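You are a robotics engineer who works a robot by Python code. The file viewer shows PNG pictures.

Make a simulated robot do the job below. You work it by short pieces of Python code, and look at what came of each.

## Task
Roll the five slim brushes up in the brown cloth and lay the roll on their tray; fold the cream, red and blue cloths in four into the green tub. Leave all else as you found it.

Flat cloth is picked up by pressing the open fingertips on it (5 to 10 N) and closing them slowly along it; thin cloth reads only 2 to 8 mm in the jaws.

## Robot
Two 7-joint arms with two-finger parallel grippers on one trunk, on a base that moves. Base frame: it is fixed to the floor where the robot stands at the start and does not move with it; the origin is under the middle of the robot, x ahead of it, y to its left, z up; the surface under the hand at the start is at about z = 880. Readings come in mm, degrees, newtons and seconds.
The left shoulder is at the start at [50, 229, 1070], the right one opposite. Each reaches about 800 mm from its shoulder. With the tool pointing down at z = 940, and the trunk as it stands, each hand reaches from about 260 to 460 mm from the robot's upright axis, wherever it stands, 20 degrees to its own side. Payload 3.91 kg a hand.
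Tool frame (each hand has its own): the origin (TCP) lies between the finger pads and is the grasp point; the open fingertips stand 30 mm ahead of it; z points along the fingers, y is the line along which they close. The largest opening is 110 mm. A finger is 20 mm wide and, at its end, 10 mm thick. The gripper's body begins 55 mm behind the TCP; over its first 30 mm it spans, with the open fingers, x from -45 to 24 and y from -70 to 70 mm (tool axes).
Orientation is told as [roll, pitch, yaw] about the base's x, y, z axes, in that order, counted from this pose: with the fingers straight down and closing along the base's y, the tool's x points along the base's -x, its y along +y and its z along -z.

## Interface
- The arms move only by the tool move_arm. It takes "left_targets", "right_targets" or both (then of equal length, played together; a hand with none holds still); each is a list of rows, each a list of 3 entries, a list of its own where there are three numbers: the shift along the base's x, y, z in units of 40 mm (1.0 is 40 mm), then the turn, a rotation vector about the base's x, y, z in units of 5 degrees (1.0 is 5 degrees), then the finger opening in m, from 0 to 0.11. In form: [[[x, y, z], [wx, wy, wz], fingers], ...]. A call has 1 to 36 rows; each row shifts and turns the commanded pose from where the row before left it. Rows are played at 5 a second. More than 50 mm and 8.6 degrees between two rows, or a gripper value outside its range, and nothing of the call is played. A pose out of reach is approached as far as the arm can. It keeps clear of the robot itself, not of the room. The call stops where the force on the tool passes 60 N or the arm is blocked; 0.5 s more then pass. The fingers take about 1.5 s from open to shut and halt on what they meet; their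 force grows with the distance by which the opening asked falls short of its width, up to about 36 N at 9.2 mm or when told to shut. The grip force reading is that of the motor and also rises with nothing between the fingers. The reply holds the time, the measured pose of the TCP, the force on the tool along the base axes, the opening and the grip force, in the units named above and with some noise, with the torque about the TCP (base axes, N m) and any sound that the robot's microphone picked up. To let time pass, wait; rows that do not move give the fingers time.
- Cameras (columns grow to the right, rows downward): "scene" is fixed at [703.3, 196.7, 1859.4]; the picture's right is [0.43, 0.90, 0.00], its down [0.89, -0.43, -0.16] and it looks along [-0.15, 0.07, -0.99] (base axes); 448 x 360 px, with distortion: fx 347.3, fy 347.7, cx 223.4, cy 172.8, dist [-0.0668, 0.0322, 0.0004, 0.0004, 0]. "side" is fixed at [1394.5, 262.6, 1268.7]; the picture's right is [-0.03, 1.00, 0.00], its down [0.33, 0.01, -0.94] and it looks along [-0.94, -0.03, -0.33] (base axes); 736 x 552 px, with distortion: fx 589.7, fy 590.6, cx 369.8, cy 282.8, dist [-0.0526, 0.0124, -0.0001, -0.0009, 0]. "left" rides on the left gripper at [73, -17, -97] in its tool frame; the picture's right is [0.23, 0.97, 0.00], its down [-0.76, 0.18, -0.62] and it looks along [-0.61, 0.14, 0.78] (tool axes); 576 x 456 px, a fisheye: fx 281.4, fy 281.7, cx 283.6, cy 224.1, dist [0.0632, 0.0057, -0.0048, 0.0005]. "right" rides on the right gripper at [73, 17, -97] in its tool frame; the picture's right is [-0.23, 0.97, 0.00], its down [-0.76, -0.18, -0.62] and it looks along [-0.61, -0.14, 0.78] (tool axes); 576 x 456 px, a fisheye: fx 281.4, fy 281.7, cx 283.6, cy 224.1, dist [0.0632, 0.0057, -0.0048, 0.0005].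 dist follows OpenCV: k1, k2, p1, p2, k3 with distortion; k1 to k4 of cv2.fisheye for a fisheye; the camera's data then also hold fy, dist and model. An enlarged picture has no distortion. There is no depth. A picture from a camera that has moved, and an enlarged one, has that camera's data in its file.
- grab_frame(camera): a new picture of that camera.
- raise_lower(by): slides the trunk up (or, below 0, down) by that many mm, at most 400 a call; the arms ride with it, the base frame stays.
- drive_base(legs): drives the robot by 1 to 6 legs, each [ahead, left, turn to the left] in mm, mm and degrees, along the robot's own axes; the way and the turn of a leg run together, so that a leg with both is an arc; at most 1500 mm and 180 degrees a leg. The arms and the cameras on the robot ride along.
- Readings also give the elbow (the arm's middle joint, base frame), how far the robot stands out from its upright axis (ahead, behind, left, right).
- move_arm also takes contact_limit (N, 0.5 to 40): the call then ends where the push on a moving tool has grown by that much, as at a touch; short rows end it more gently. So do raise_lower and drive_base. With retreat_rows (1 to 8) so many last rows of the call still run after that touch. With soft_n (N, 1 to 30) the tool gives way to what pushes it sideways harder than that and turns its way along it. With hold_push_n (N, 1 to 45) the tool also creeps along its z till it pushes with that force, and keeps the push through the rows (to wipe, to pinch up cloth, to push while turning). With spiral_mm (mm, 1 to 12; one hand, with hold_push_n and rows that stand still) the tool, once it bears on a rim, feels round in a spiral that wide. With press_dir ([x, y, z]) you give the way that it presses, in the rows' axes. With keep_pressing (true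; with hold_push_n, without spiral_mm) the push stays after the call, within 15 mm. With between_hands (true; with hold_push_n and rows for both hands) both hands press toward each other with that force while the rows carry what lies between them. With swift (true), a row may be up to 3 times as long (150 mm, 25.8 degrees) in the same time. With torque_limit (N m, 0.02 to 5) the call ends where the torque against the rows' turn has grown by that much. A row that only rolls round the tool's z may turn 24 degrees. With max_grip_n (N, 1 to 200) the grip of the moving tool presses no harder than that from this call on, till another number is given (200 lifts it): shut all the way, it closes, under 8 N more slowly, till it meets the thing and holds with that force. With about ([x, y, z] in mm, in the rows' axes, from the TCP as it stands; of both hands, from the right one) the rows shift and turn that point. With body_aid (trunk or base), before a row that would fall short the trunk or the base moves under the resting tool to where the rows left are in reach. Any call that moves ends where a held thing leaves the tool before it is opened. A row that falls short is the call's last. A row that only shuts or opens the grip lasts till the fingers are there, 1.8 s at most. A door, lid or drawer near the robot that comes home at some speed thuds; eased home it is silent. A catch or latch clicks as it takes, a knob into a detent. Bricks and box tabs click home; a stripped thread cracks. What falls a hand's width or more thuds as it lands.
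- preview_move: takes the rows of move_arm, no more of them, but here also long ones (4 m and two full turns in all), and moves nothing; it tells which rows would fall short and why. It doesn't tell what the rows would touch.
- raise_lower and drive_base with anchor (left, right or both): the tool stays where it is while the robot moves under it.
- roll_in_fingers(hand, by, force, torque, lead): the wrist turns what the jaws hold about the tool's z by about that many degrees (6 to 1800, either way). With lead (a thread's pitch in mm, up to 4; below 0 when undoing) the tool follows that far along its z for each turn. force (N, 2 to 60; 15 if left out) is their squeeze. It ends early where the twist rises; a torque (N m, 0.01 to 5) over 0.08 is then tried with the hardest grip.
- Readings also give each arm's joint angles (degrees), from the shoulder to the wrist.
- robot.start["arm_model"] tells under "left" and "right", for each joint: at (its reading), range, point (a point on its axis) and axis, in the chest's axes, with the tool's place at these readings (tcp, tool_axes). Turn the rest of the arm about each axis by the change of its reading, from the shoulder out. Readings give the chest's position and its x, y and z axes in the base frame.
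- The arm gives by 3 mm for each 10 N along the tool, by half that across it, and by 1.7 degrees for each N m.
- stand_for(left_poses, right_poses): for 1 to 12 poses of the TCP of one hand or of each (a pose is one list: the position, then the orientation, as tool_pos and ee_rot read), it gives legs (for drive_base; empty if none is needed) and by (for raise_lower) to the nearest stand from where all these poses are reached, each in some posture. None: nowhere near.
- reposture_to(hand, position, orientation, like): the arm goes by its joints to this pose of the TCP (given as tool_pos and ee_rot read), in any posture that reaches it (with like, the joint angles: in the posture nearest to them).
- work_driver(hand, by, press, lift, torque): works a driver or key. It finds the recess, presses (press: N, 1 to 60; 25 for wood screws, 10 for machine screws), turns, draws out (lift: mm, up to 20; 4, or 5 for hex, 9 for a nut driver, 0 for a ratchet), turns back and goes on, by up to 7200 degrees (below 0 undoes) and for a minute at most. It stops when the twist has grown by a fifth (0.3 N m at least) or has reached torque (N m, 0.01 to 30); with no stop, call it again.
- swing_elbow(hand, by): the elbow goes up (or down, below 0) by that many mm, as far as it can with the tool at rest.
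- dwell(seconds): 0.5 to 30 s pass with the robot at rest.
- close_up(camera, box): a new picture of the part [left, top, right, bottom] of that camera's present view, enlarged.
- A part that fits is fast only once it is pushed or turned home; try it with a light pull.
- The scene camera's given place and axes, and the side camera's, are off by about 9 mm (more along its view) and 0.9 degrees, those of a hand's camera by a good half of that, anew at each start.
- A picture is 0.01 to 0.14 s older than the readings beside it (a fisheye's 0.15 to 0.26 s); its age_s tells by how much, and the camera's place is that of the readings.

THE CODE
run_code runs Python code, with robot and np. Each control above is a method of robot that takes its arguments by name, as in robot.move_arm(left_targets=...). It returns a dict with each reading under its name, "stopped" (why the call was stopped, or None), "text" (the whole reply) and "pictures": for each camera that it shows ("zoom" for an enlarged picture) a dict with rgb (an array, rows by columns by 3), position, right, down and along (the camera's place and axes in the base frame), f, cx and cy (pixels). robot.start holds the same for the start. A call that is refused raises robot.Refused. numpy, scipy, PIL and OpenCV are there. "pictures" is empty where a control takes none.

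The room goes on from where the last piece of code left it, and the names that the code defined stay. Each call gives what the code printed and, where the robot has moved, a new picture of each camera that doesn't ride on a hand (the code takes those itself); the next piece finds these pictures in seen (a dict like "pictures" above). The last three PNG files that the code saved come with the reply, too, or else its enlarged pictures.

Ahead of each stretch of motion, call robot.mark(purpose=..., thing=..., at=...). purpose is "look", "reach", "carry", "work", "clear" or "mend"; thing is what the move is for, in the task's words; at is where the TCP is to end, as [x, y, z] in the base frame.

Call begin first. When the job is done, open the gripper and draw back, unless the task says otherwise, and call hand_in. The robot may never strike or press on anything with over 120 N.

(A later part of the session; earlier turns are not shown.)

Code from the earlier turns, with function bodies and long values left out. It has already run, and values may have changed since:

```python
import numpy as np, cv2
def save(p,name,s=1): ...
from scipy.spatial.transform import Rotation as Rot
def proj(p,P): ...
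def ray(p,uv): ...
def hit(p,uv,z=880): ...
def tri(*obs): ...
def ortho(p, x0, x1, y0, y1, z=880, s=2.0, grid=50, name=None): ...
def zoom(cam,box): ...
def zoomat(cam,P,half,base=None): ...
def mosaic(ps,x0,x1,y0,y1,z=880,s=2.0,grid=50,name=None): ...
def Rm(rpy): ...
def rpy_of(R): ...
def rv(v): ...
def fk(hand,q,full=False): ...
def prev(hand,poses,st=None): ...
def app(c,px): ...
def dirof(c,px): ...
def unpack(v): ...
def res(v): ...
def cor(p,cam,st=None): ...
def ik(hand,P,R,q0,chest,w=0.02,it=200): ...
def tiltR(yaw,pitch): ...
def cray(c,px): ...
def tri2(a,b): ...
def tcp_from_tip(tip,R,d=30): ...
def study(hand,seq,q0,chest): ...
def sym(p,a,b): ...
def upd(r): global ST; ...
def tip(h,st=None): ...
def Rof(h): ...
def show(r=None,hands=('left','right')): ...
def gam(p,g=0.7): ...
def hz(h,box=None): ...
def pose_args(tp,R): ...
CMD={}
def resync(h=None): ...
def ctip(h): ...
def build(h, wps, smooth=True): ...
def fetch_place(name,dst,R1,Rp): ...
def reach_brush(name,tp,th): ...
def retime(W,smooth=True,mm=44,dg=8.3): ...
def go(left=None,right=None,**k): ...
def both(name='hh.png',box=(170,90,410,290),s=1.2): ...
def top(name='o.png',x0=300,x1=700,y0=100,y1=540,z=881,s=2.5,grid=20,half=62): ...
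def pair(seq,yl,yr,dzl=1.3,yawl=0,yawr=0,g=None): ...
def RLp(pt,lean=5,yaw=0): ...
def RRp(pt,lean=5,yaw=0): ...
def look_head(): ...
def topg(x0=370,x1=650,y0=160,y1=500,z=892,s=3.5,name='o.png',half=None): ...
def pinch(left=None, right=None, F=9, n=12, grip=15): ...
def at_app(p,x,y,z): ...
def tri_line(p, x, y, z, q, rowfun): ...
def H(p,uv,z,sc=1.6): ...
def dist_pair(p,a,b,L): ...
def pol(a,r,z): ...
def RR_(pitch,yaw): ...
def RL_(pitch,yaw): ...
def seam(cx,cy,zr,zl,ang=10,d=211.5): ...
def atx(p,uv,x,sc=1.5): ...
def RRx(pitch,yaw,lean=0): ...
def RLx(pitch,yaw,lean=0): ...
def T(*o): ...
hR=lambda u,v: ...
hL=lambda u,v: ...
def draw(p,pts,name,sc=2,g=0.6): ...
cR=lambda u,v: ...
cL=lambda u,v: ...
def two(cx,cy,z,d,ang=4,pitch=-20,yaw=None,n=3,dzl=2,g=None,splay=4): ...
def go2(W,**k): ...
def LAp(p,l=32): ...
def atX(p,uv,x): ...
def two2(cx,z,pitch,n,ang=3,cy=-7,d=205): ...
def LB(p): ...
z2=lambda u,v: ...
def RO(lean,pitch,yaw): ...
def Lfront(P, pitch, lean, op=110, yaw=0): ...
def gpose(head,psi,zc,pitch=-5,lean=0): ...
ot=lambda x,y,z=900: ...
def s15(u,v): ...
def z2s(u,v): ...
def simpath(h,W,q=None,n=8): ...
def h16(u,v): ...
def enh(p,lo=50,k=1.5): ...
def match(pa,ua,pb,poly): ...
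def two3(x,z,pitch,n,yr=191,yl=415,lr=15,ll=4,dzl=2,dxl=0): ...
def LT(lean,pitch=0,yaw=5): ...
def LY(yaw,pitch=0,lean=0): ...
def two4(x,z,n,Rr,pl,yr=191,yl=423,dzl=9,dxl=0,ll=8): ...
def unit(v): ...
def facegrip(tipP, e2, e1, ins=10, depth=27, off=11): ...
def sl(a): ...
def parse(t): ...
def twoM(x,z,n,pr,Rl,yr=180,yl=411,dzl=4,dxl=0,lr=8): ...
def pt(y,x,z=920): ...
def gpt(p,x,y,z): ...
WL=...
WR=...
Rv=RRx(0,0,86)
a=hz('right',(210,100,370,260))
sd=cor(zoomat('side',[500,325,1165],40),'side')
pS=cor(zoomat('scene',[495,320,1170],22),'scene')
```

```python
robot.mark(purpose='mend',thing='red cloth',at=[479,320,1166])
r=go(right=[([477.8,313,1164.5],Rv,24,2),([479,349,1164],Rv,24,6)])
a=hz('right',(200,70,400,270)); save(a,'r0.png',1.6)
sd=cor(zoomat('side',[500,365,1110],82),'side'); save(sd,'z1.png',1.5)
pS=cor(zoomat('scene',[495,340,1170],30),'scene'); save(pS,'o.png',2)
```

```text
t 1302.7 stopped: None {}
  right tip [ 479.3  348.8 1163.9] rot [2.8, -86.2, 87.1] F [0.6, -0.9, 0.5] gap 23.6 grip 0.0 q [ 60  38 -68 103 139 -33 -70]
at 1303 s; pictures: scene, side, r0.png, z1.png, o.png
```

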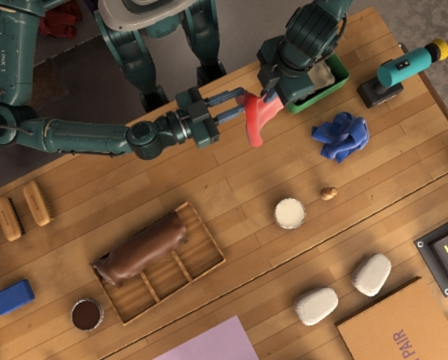

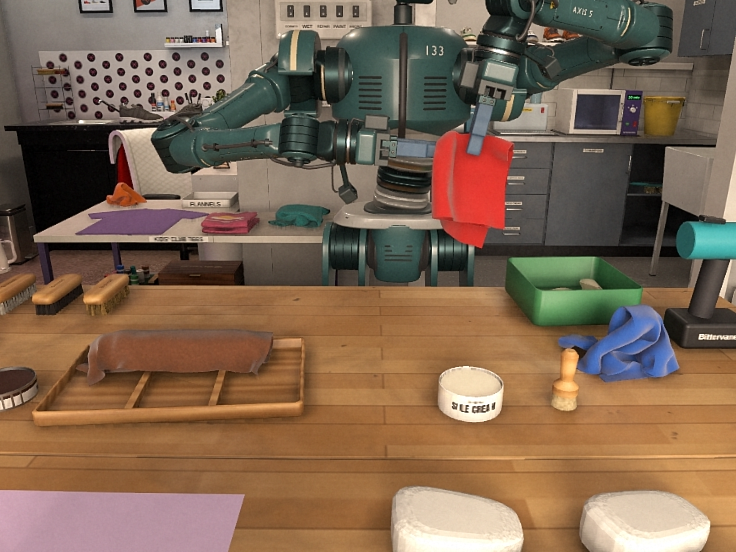

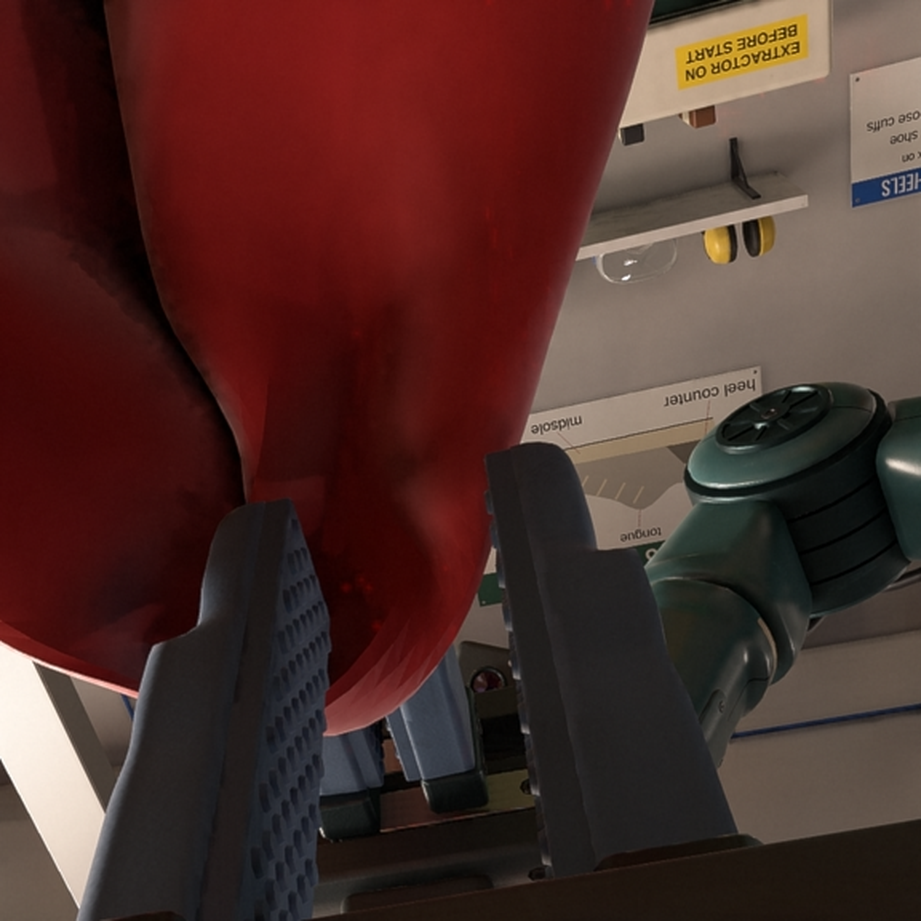

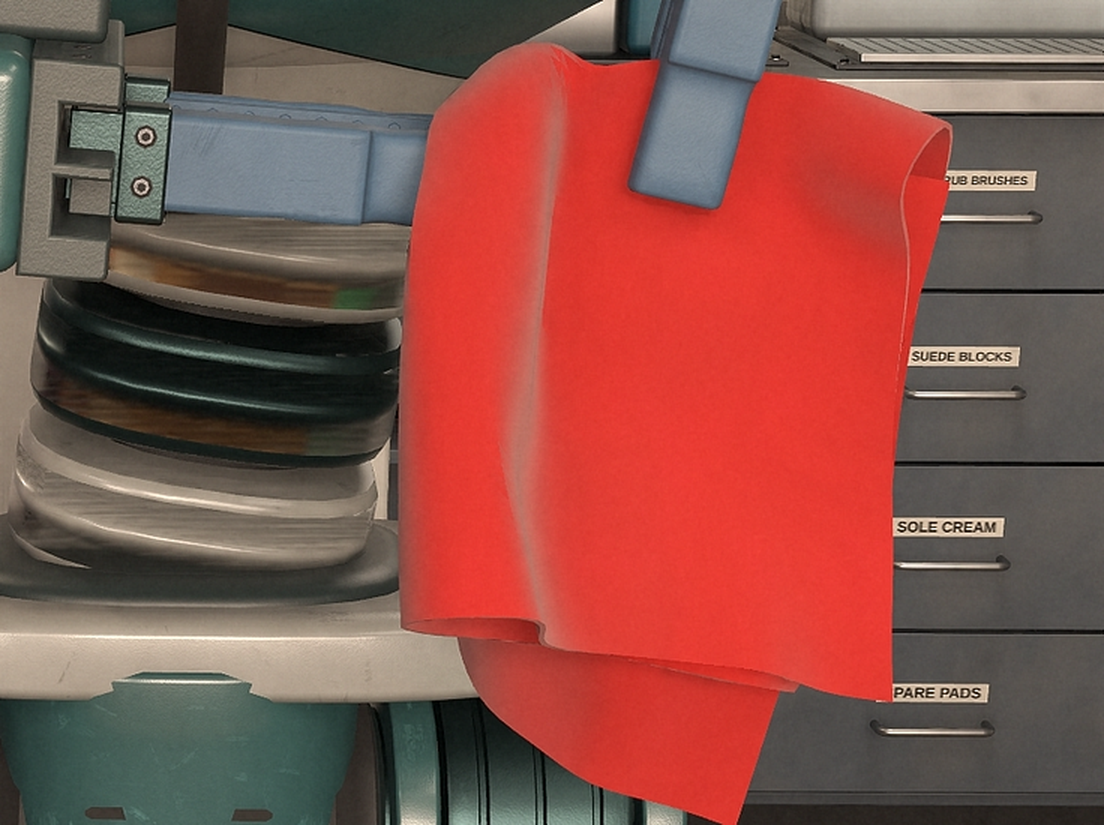

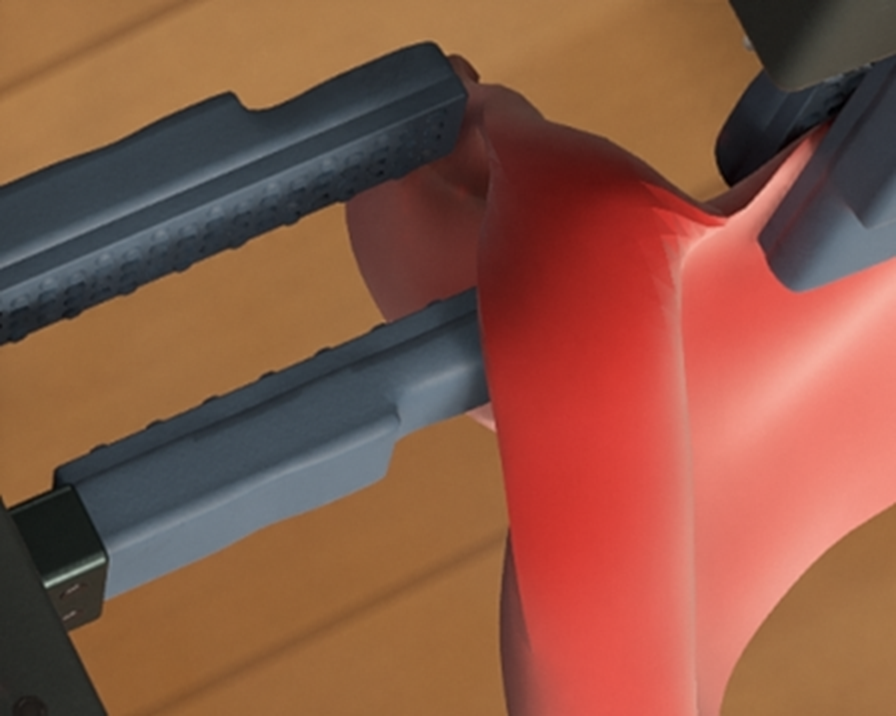

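```python
r=go(right=[([486,341,1165],Rv,26,3),([488,334,1166],Rv,28,2)])
a=hz('right',(200,70,400,270)); save(a,'r0.png',1.6)
sd=cor(zoomat('side',[500,365,1110],82),'side'); save(sd,'z1.png',1.5)
pS=cor(zoomat('scene',[495,340,1170],30),'scene'); save(pS,'o.png',2)
```

```text
t 1304.9 stopped: None {}
  right tip [ 487.6  333.6 1165.2] rot [2.7, -86.2, 87.2] F [0.4, -0.3, 0.4] gap 26.5 grip 0.0 q [ 59  39 -66 102 140 -36 -71]
at 1306 s; pictures: scene, side, r0.png, z1.png, o.png
```

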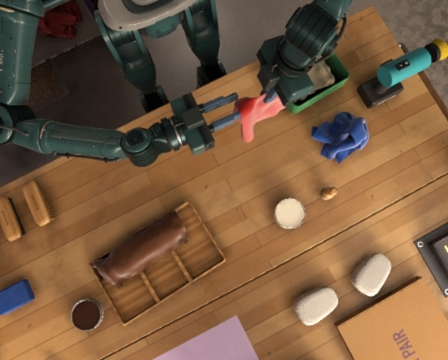

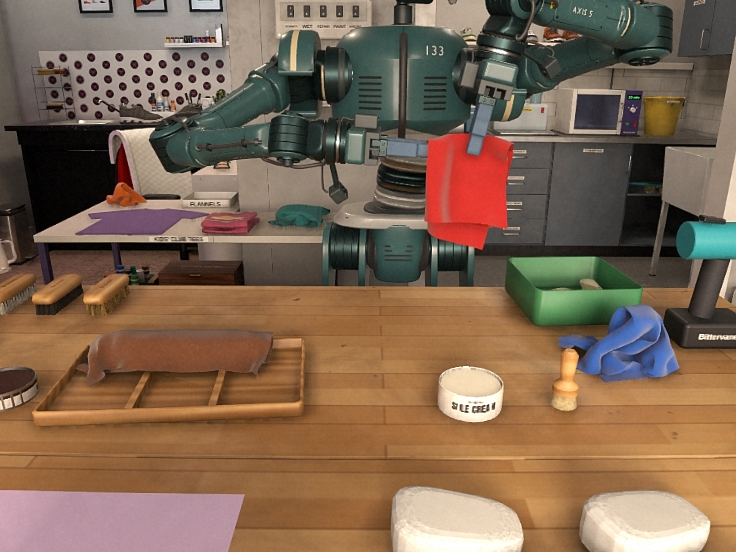

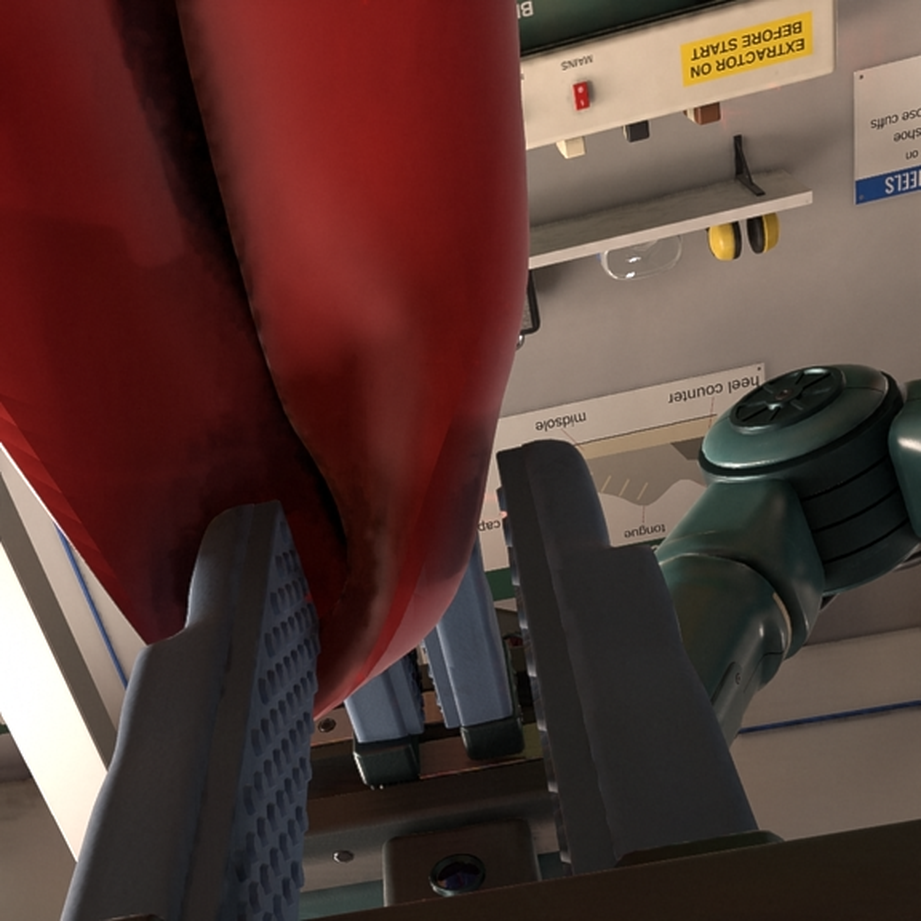

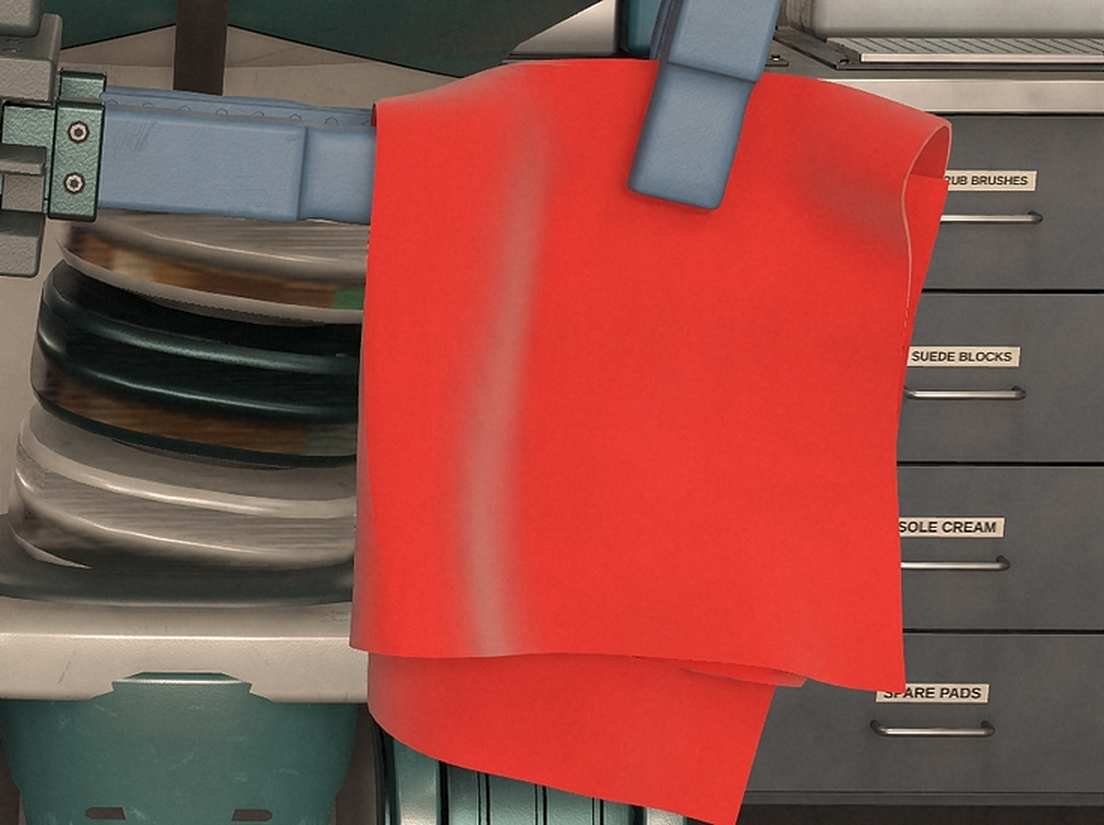

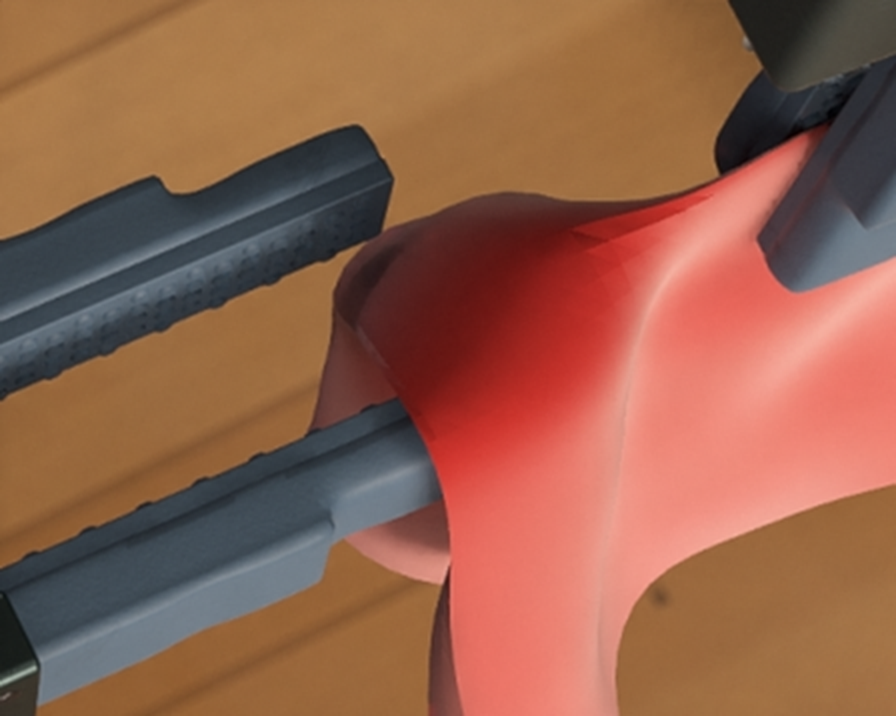

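```python
r=go(right=[([485,340,1165.5],Rv,26,2),([490,341,1165.5],Rv,15,2),([497,341,1165.5],Rv,0,3),(None,None,0,2)])
a=hz('right',(200,70,400,270)); save(a,'r0.png',1.6)
sd=cor(zoomat('side',[500,365,1110],82),'side'); save(sd,'z1.png',1.5)
pS=cor(zoomat('scene',[495,340,1170],30),'scene'); save(pS,'o.png',2)
```

```text
t 1307.7 stopped: None {}
  right tip [ 497.1  341.2 1165.6] rot [1.8, -86.2, 88.1] F [0.0, 0.2, 0.3] gap 2.4 grip 35.1 q [ 60  37 -66  99 139 -36 -71]
at 1309 s; pictures: scene, side, r0.png, z1.png, o.png
```

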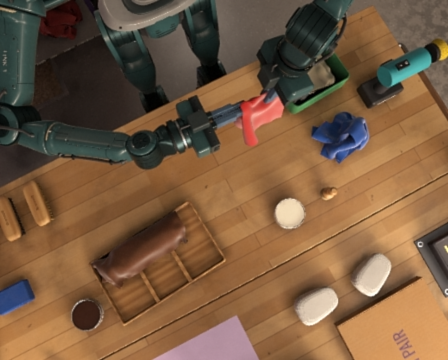

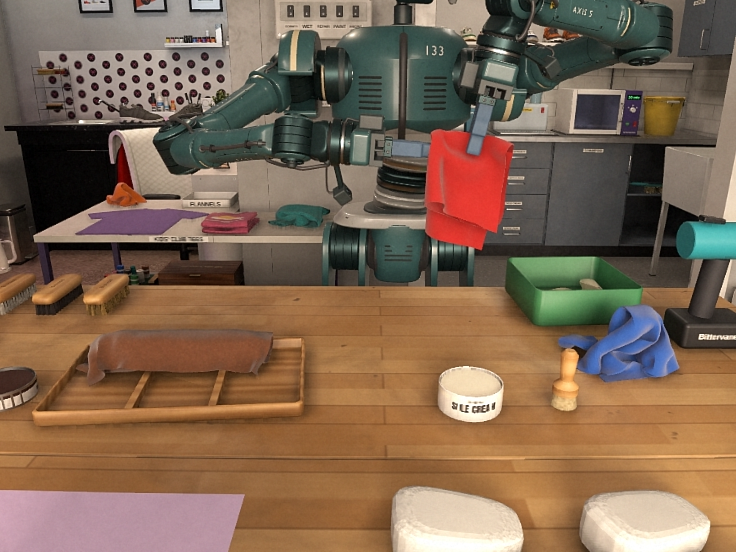

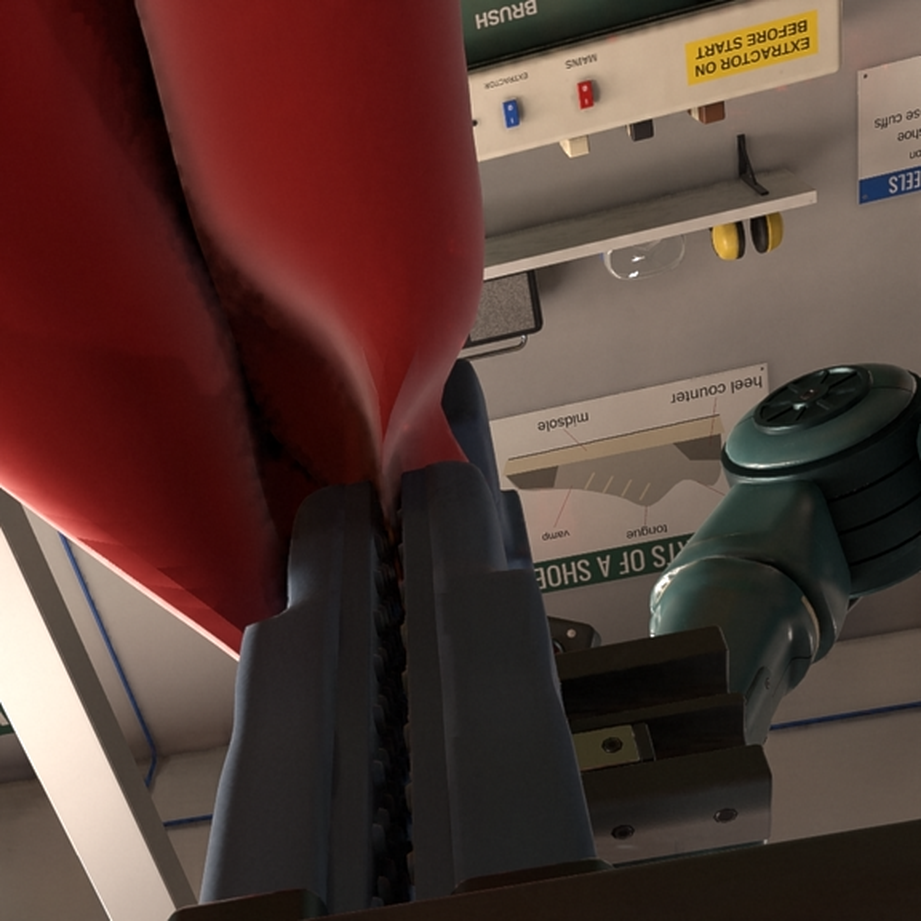

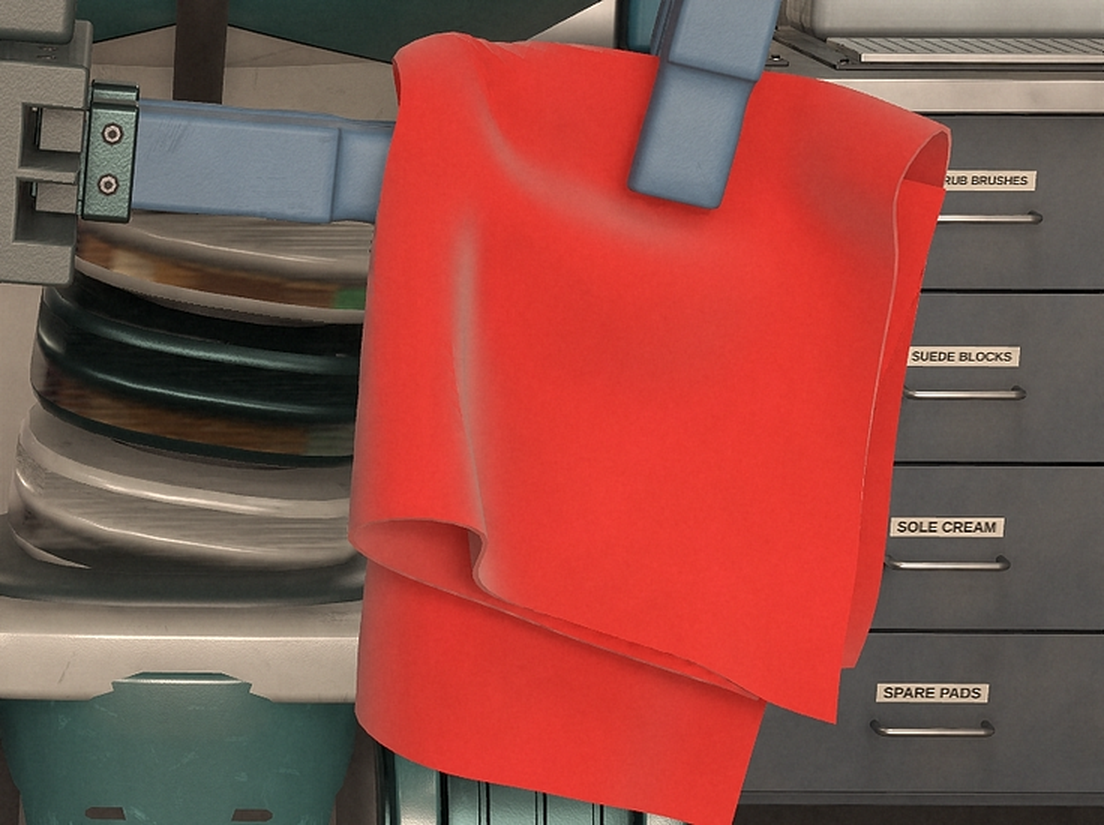

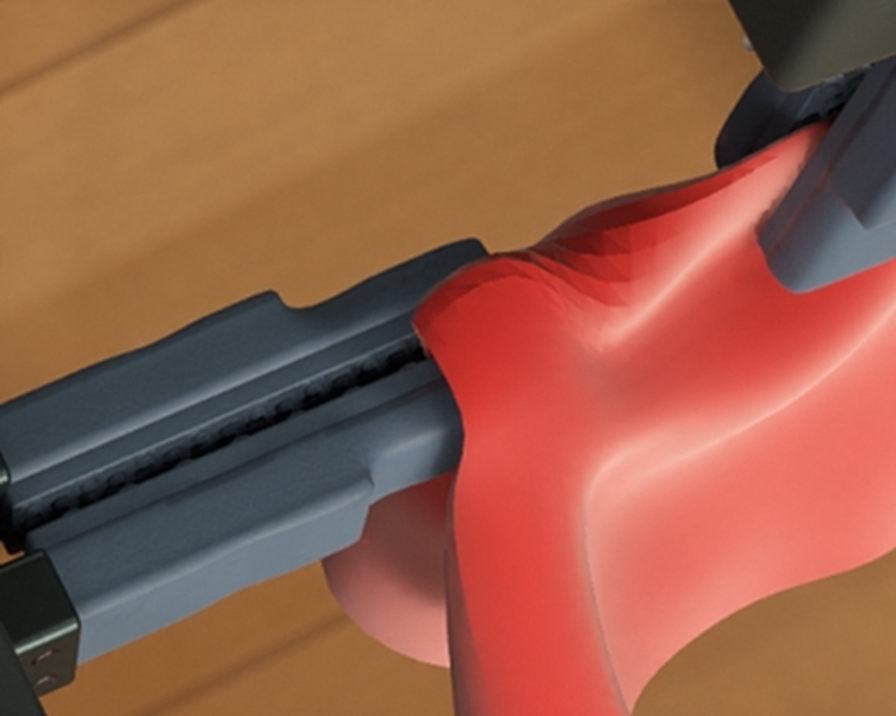

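```python
Pr=tip('right'); Pl=tip('left'); Rr=Rof('right'); Rl=Rof('left')
Q=rv([-32,0,0]); Pr2=Pr+[0,-5,25]; Pl2=Pr2+Q@(Pl-Pr); Rr2=Q@Rr; Rl2=Q@Rl
Rr3=rv(90*Rr2[:,2])@Rr2
print(Pr2,Pl2,np.round(Rr3,2))
simpath('right',[(Pr2,Rr2),(Pr2+[3,0,4],Rr3)]); simpath('left',[(Pl2,Rl2)])
robot.mark(purpose='mend',thing='red cloth',at=list(Pr2-30*Rr2[:,2]))
r=go(right=[(Pr2,Rr2,0,6),(None,None,0,3),(Pr2+[3,0,4],Rr3,0,12)],left=[(Pl2,Rl2,0,6),(None,None,44,3),(Pl2-14*Rl2[:,2],None,48,12)])
robot.dwell(seconds=1.5)
sd=cor(zoomat('side',[500,350,1110],90),'side'); save(sd,'z1.png',1.5)
pS=cor(zoomat('scene',[495,350,1150],45),'scene'); save(pS,'o.png',2)
a,b=both(box=(130,0,450,320))
```

```text
[ 497.1  336.2 1190.6] [ 499.7  372.4 1165.6] [[-1.   0.   0. ]
 [ 0.   0.6  0.8]
 [ 0.   0.8 -0.6]]
[ 497.  336. 1191.] [ 69.  27. -52.  99.  97. -70. -26.] 0.0 0.0 elbow [ 355.  -66. 1178.]
[ 500.  336. 1195.] [ 71.  28. -55.  99. 100. -68.  64.] 0.0 0.0 elbow [ 357.  -72. 1192.]
[ 500.  372. 1166.] [ 76.  47. -62. 102. 111. -74. -38.] 0.0 0.0 elbow [ 305.  733. 1227.]
t 1315.1 stopped: None {}
  left tip [ 499.8  383.1 1176.4] rot [-0.4, -44.2, -89.5] F [-1.9, 1.8, 0.1] gap 47.4 grip 0.0 q [ 92  52 -81 101 123 -66 -44]
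  right tip [ 499.9  336.2 1194.2] rot [54.4, 0.0, -0.2] F [0.0, 0.1, -0.1] gap 2.4 grip 36.3 q [ 108   34 -105   99  142  -39   42]
at 1318 s; pictures: scene, side, z1.png, o.png, hh.png
```

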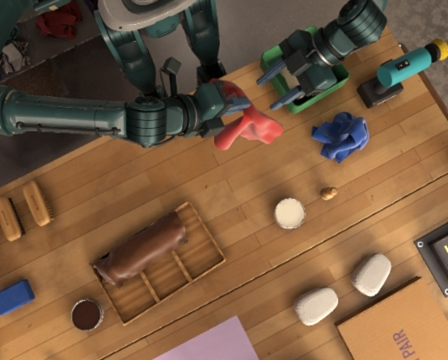

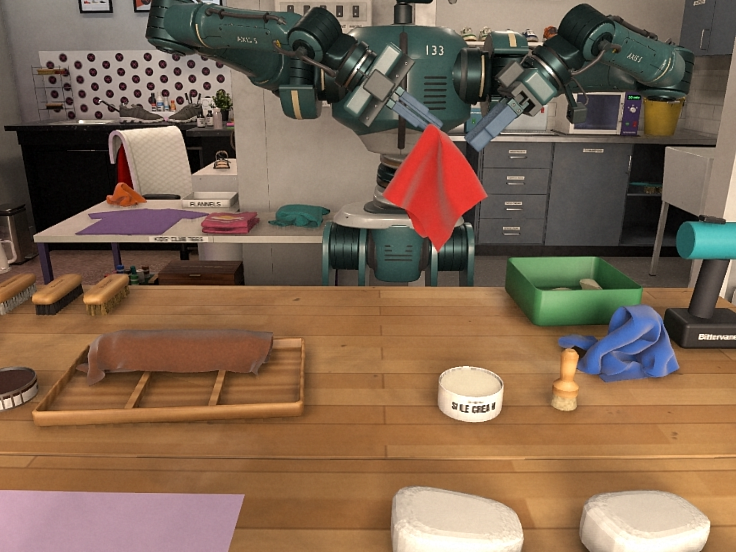

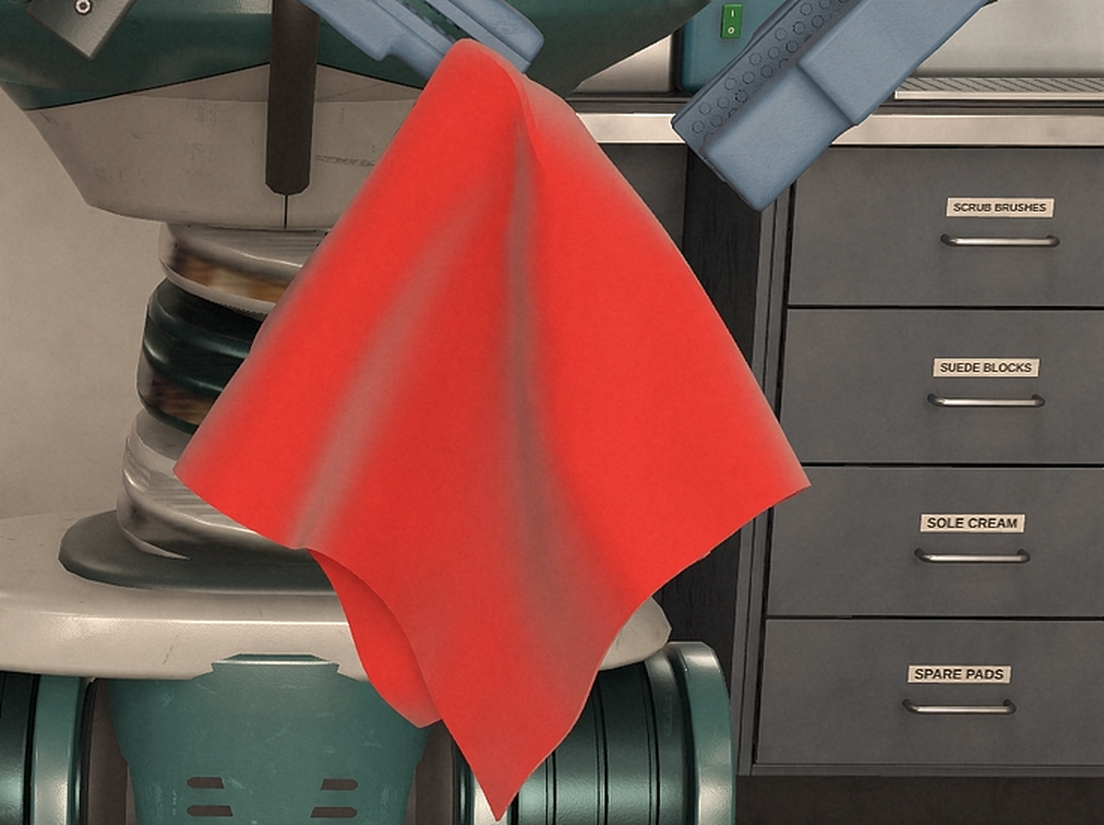

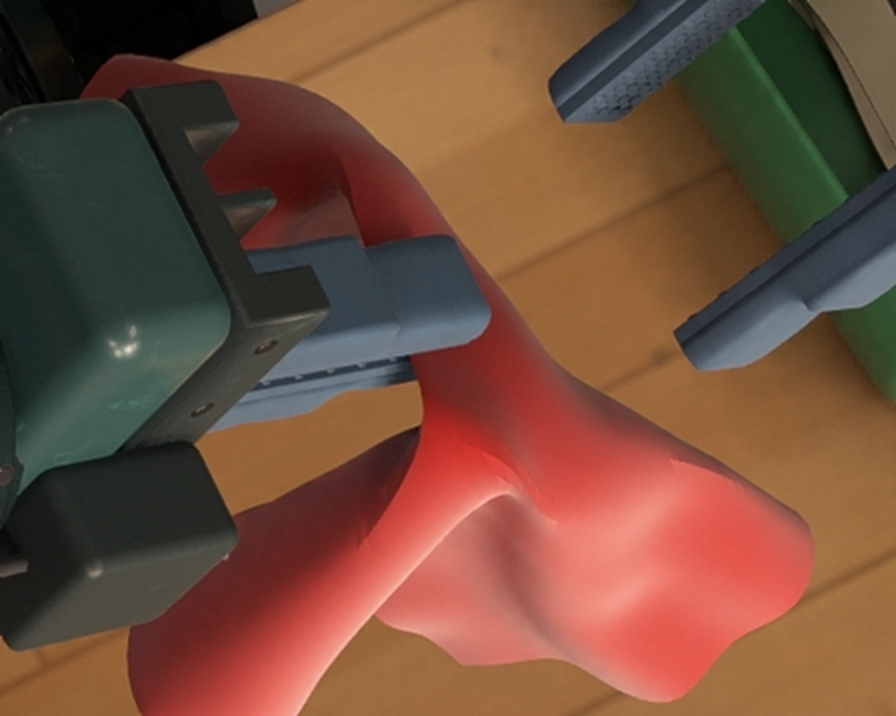

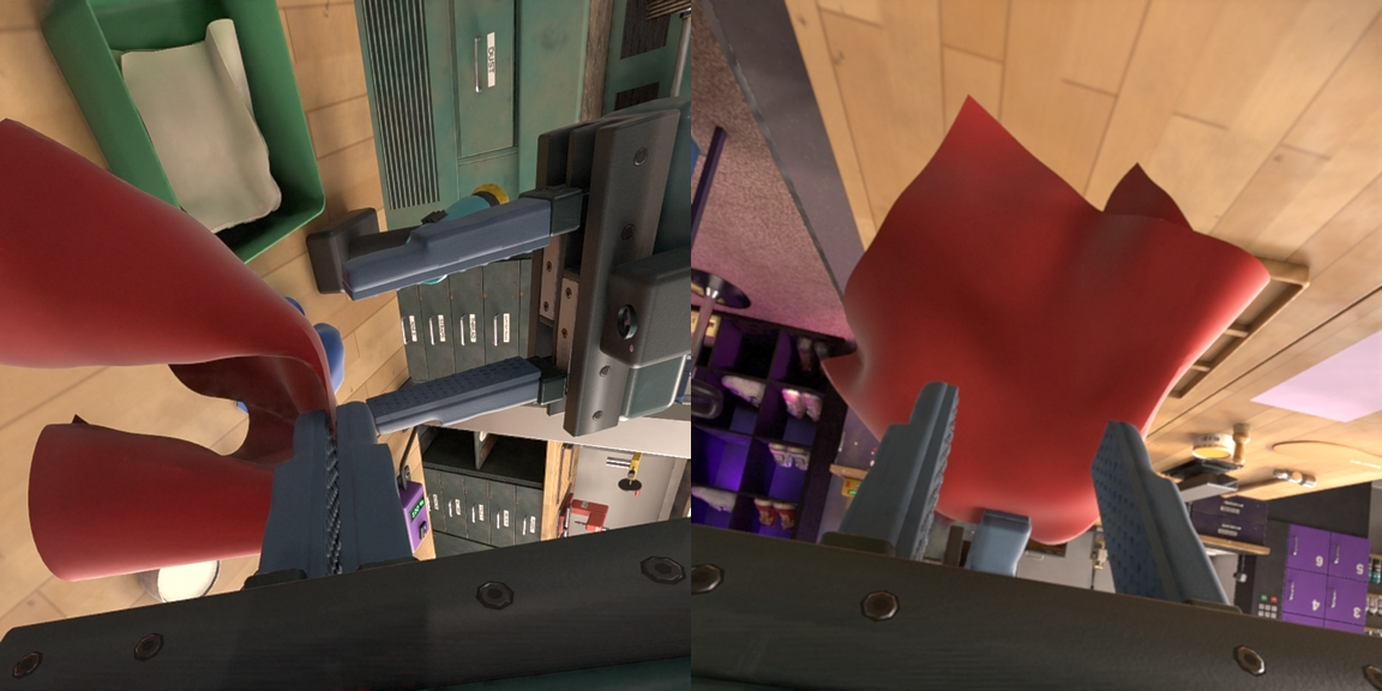

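```python
sd=cor(zoomat('side',[510,345,1100],95),'side'); save(sd,'z1.png',1.5)
pS=cor(zoomat('scene',[510,350,1130],48),'scene'); save(pS,'o.png',2)
b=hz('left',(170,20,430,280)); save(b,'l0.png',1.6)
```

```text
at 1318 s; pictures: z1.png, o.png, l0.png
```

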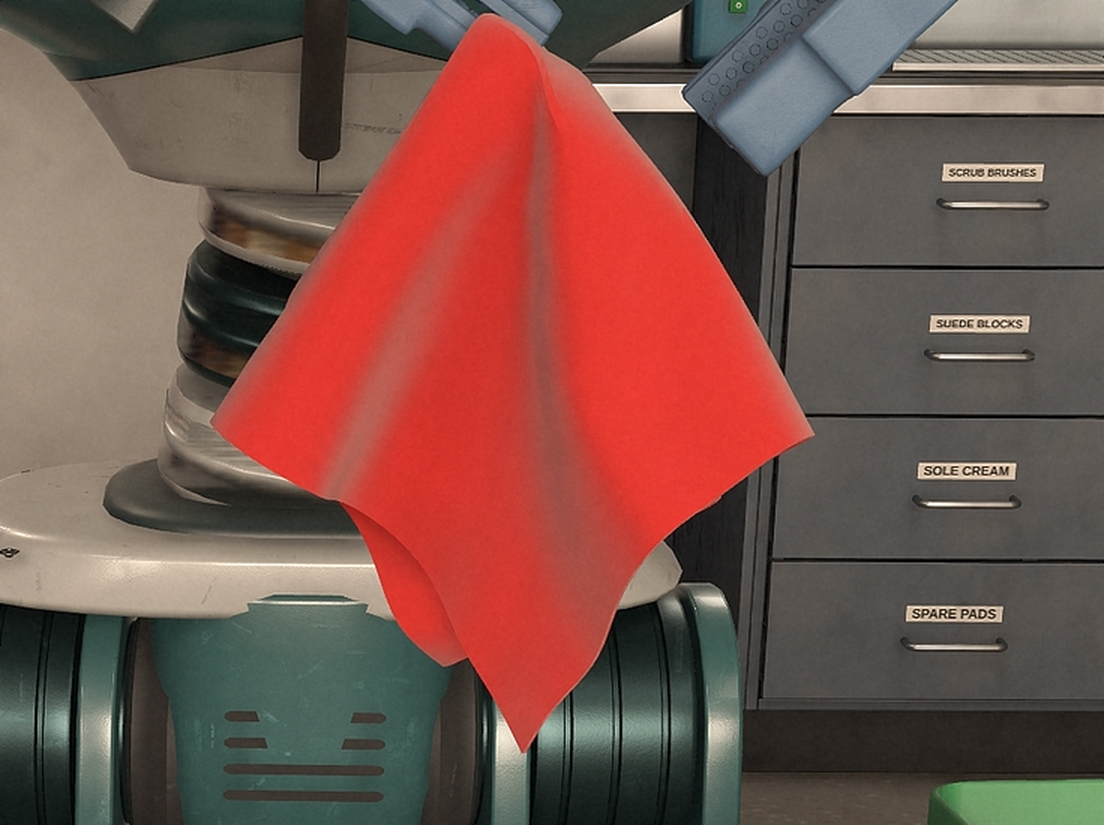

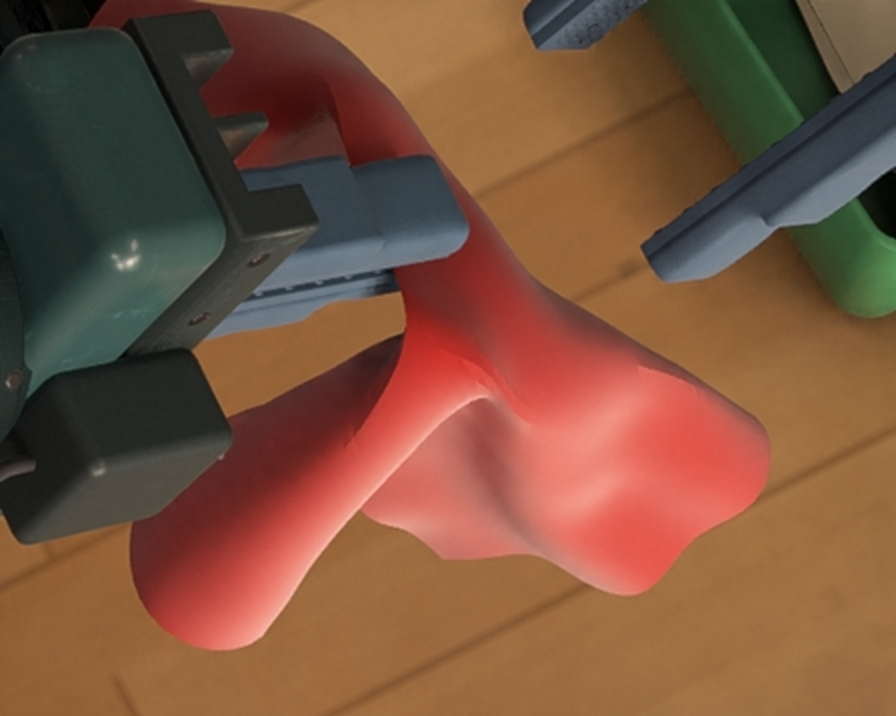

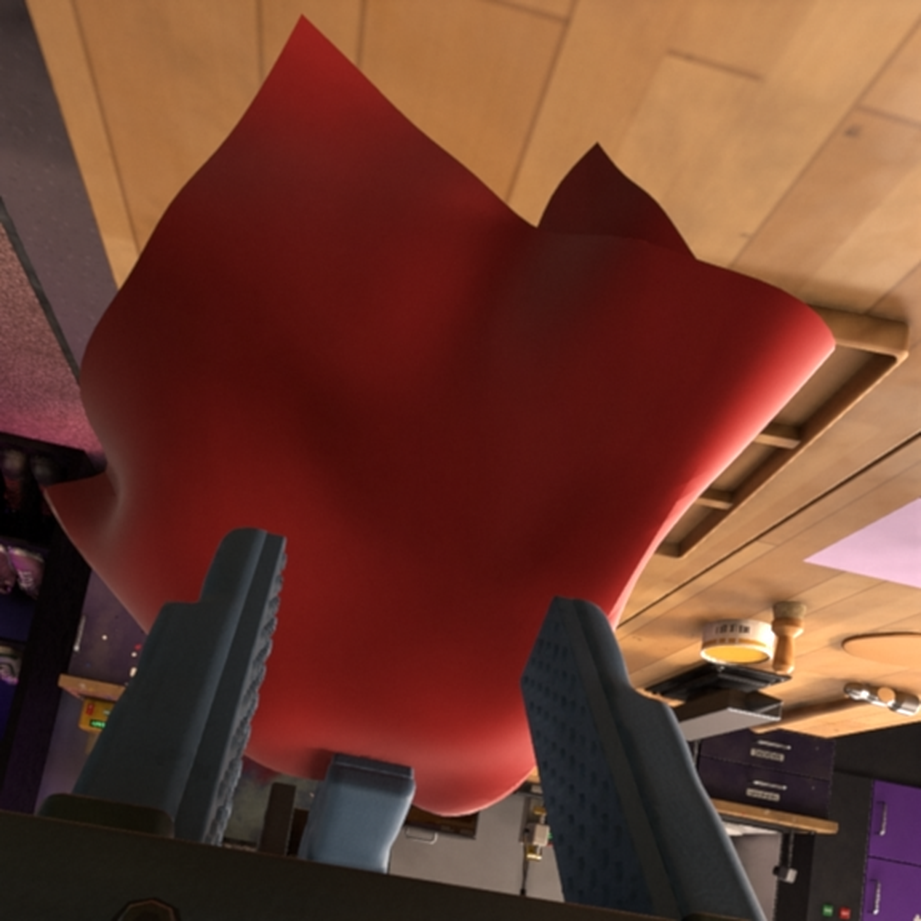

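```python
print('front corner',T((sd,s15(523,753)),(b,h16(597,143))), T((sd,s15(523,753)),(pS,z2s(443,557))))
print('spine end',T((sd,s15(814,435)),(b,h16(810,312))),T((sd,s15(814,435)),(pS,z2s(768,440))))
polyS=[z2s(*p) for p in [(443,557),(540,553),(590,585),(635,595),(660,582),(690,545),(750,500),(770,460),(762,425)]]
E=[]
for uv in [(560,702),(598,655),(615,615),(632,578),(660,541),(690,520),(720,497),(770,460),(814,435)]:
    m=match(sd,s15(*uv),pS,polyS); print(uv,m)
polyL=[h16(*p) for p in [(302,15),(420,130),(535,227),(600,234),(697,260),(790,298),(834,343)]]
for uv in [(770,460),(768,440),(750,500),(690,545),(660,582),(635,595)]:
    print(uv,match(pS,z2s(*uv),b,polyL))
print('back corner',T((sd,s15(447,666)),(b,h16(302,15))))
print('front tube end',T((sd,s15(212,423)),(pS,z2s(140,590))))
```

```text
front corner (array([ 535.8,  336.1, 1019.3]), [1.1, 1.1]) (array([ 532.1,  337.2, 1017.5]), [0.0, 0.0])
spine end (array([ 561.1,  401.7, 1110.1]), [1.7, 1.7]) (array([ 557.8,  403.5, 1108.3]), [0.1, 0.1])
(560, 702) (array([ 540.3,  345.7, 1034. ]), 0.2, array([393., 444.]))
(598, 655) (array([ 548. ,  354.2, 1048.8]), 0.2, array([432., 442.]))
(615, 615) (array([ 558.7,  356.7, 1062.1]), 0.0, array([458., 459.]))
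(632, 578) (array([ 567.3,  359.5, 1073.8]), 0.0, array([482., 470.]))
(660, 541) (array([ 574. ,  365. , 1084.8]), 0.1, array([512., 474.]))
(690, 520) (array([ 573.2,  372.2, 1090. ]), 0.0, array([535., 457.]))
(720, 497) (array([ 570.2,  379.7, 1095.2]), 0.1, array([555., 433.]))
(770, 460) (array([ 568.8,  391.5, 1104.2]), 0.0, array([593., 405.]))
(814, 435) (array([ 553.8,  404.1, 1107.5]), 0.1, array([610., 340.]))
(770, 460) (array([ 563.5,  400.1, 1113.8]), 0.1, array([821., 330.]))
(768, 440) (array([ 558.8,  402. , 1113.2]), 0.1, array([806., 314.]))
(750, 500) (array([ 569.1,  393. , 1108.1]), 0.1, array([825., 333.]))
(690, 545) (array([ 569.6,  379.6, 1090.4]), 0.0, array([790., 298.]))
(660, 582) (array([ 573.3,  370.9, 1082.2]), 0.0, array([783., 295.]))
(635, 595) (array([ 573. ,  365.3, 1076.8]), 0.2, array([770., 290.]))
back corner (array([ 449.3,  327.4, 1012.6]), [8.5, 8.5])
front tube end (array([ 525.8,  254.1, 1103.5]), [0.2, 0.2])
at 1318 s; pictures: none, as the robot has not moved
```

```python
print(atX(sd,s15(680,200),528),atX(sd,s15(620,125),520))
dr=unit(np.array([0.46,0.56,-0.69])); nn=np.array([0.44,0.53,0.72]); nn=unit(nn-dr*(nn@dr))
Rg=np.stack([dr,np.cross(-nn,dr),-nn],1); print(np.round(Rg,2))
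Pc=np.array([528,370,1164.])
dv=Rot.from_matrix(Rg@Rof('left').T).as_rotvec(); Rmid=Rot.from_rotvec(dv*0.55).as_matrix()@Rof('left')
WL=[([522,392,1192],Rmid),(Pc+14*nn,Rg),(Pc-26*nn,Rg)]
simpath('left',WL)
robot.mark(purpose='mend',thing='red cloth',at=list(Pc+4*nn))
r=go(left=[(WL[0][0],WL[0][1],58,3),(WL[1][0],Rg,64,3),(Pc-4*nn,Rg,64,3)])
sd=cor(zoomat('side',[510,345,1110],100),'side'); save(sd,'z1.png',1.5)
pS=cor(zoomat('scene',[510,350,1130],48),'scene'); save(pS,'o.png',2)
b=hz('left',(150,0,450,300)); save(b,'l0.png',1.6)
```

```text
[ 528.  371. 1162.] [ 520.  356. 1179.]
[[ 0.5  0.8 -0.4]
 [ 0.6 -0.6 -0.5]
 [-0.7 -0.  -0.7]]
[ 522  392 1192] [ 83.  37. -64.  78. 122. -94. -65.] 0.0 0.0 elbow [ 343.  691. 1250.]
[ 534.  377. 1174.] [  88.   26.  -73.   60.  125. -104.  -86.] 0.0 0.0 elbow [ 374.  635. 1269.]
[ 517.  356. 1145.] [ 84.  27. -72.  67. 123. -99. -83.] 0.0 0.0 elbow [ 370.  641. 1248.]
t 1320.7 stopped: None {}
  left tip [ 526.4  368.3 1161.3] rot [-0.6, -43.6, -129.1] F [-1.4, 2.3, 0.5] gap 62.4 grip 0.0 q [ 92  27 -82  63 131 -99 -87]
at 1321 s; pictures: scene, side, z1.png, o.png, l0.png
```

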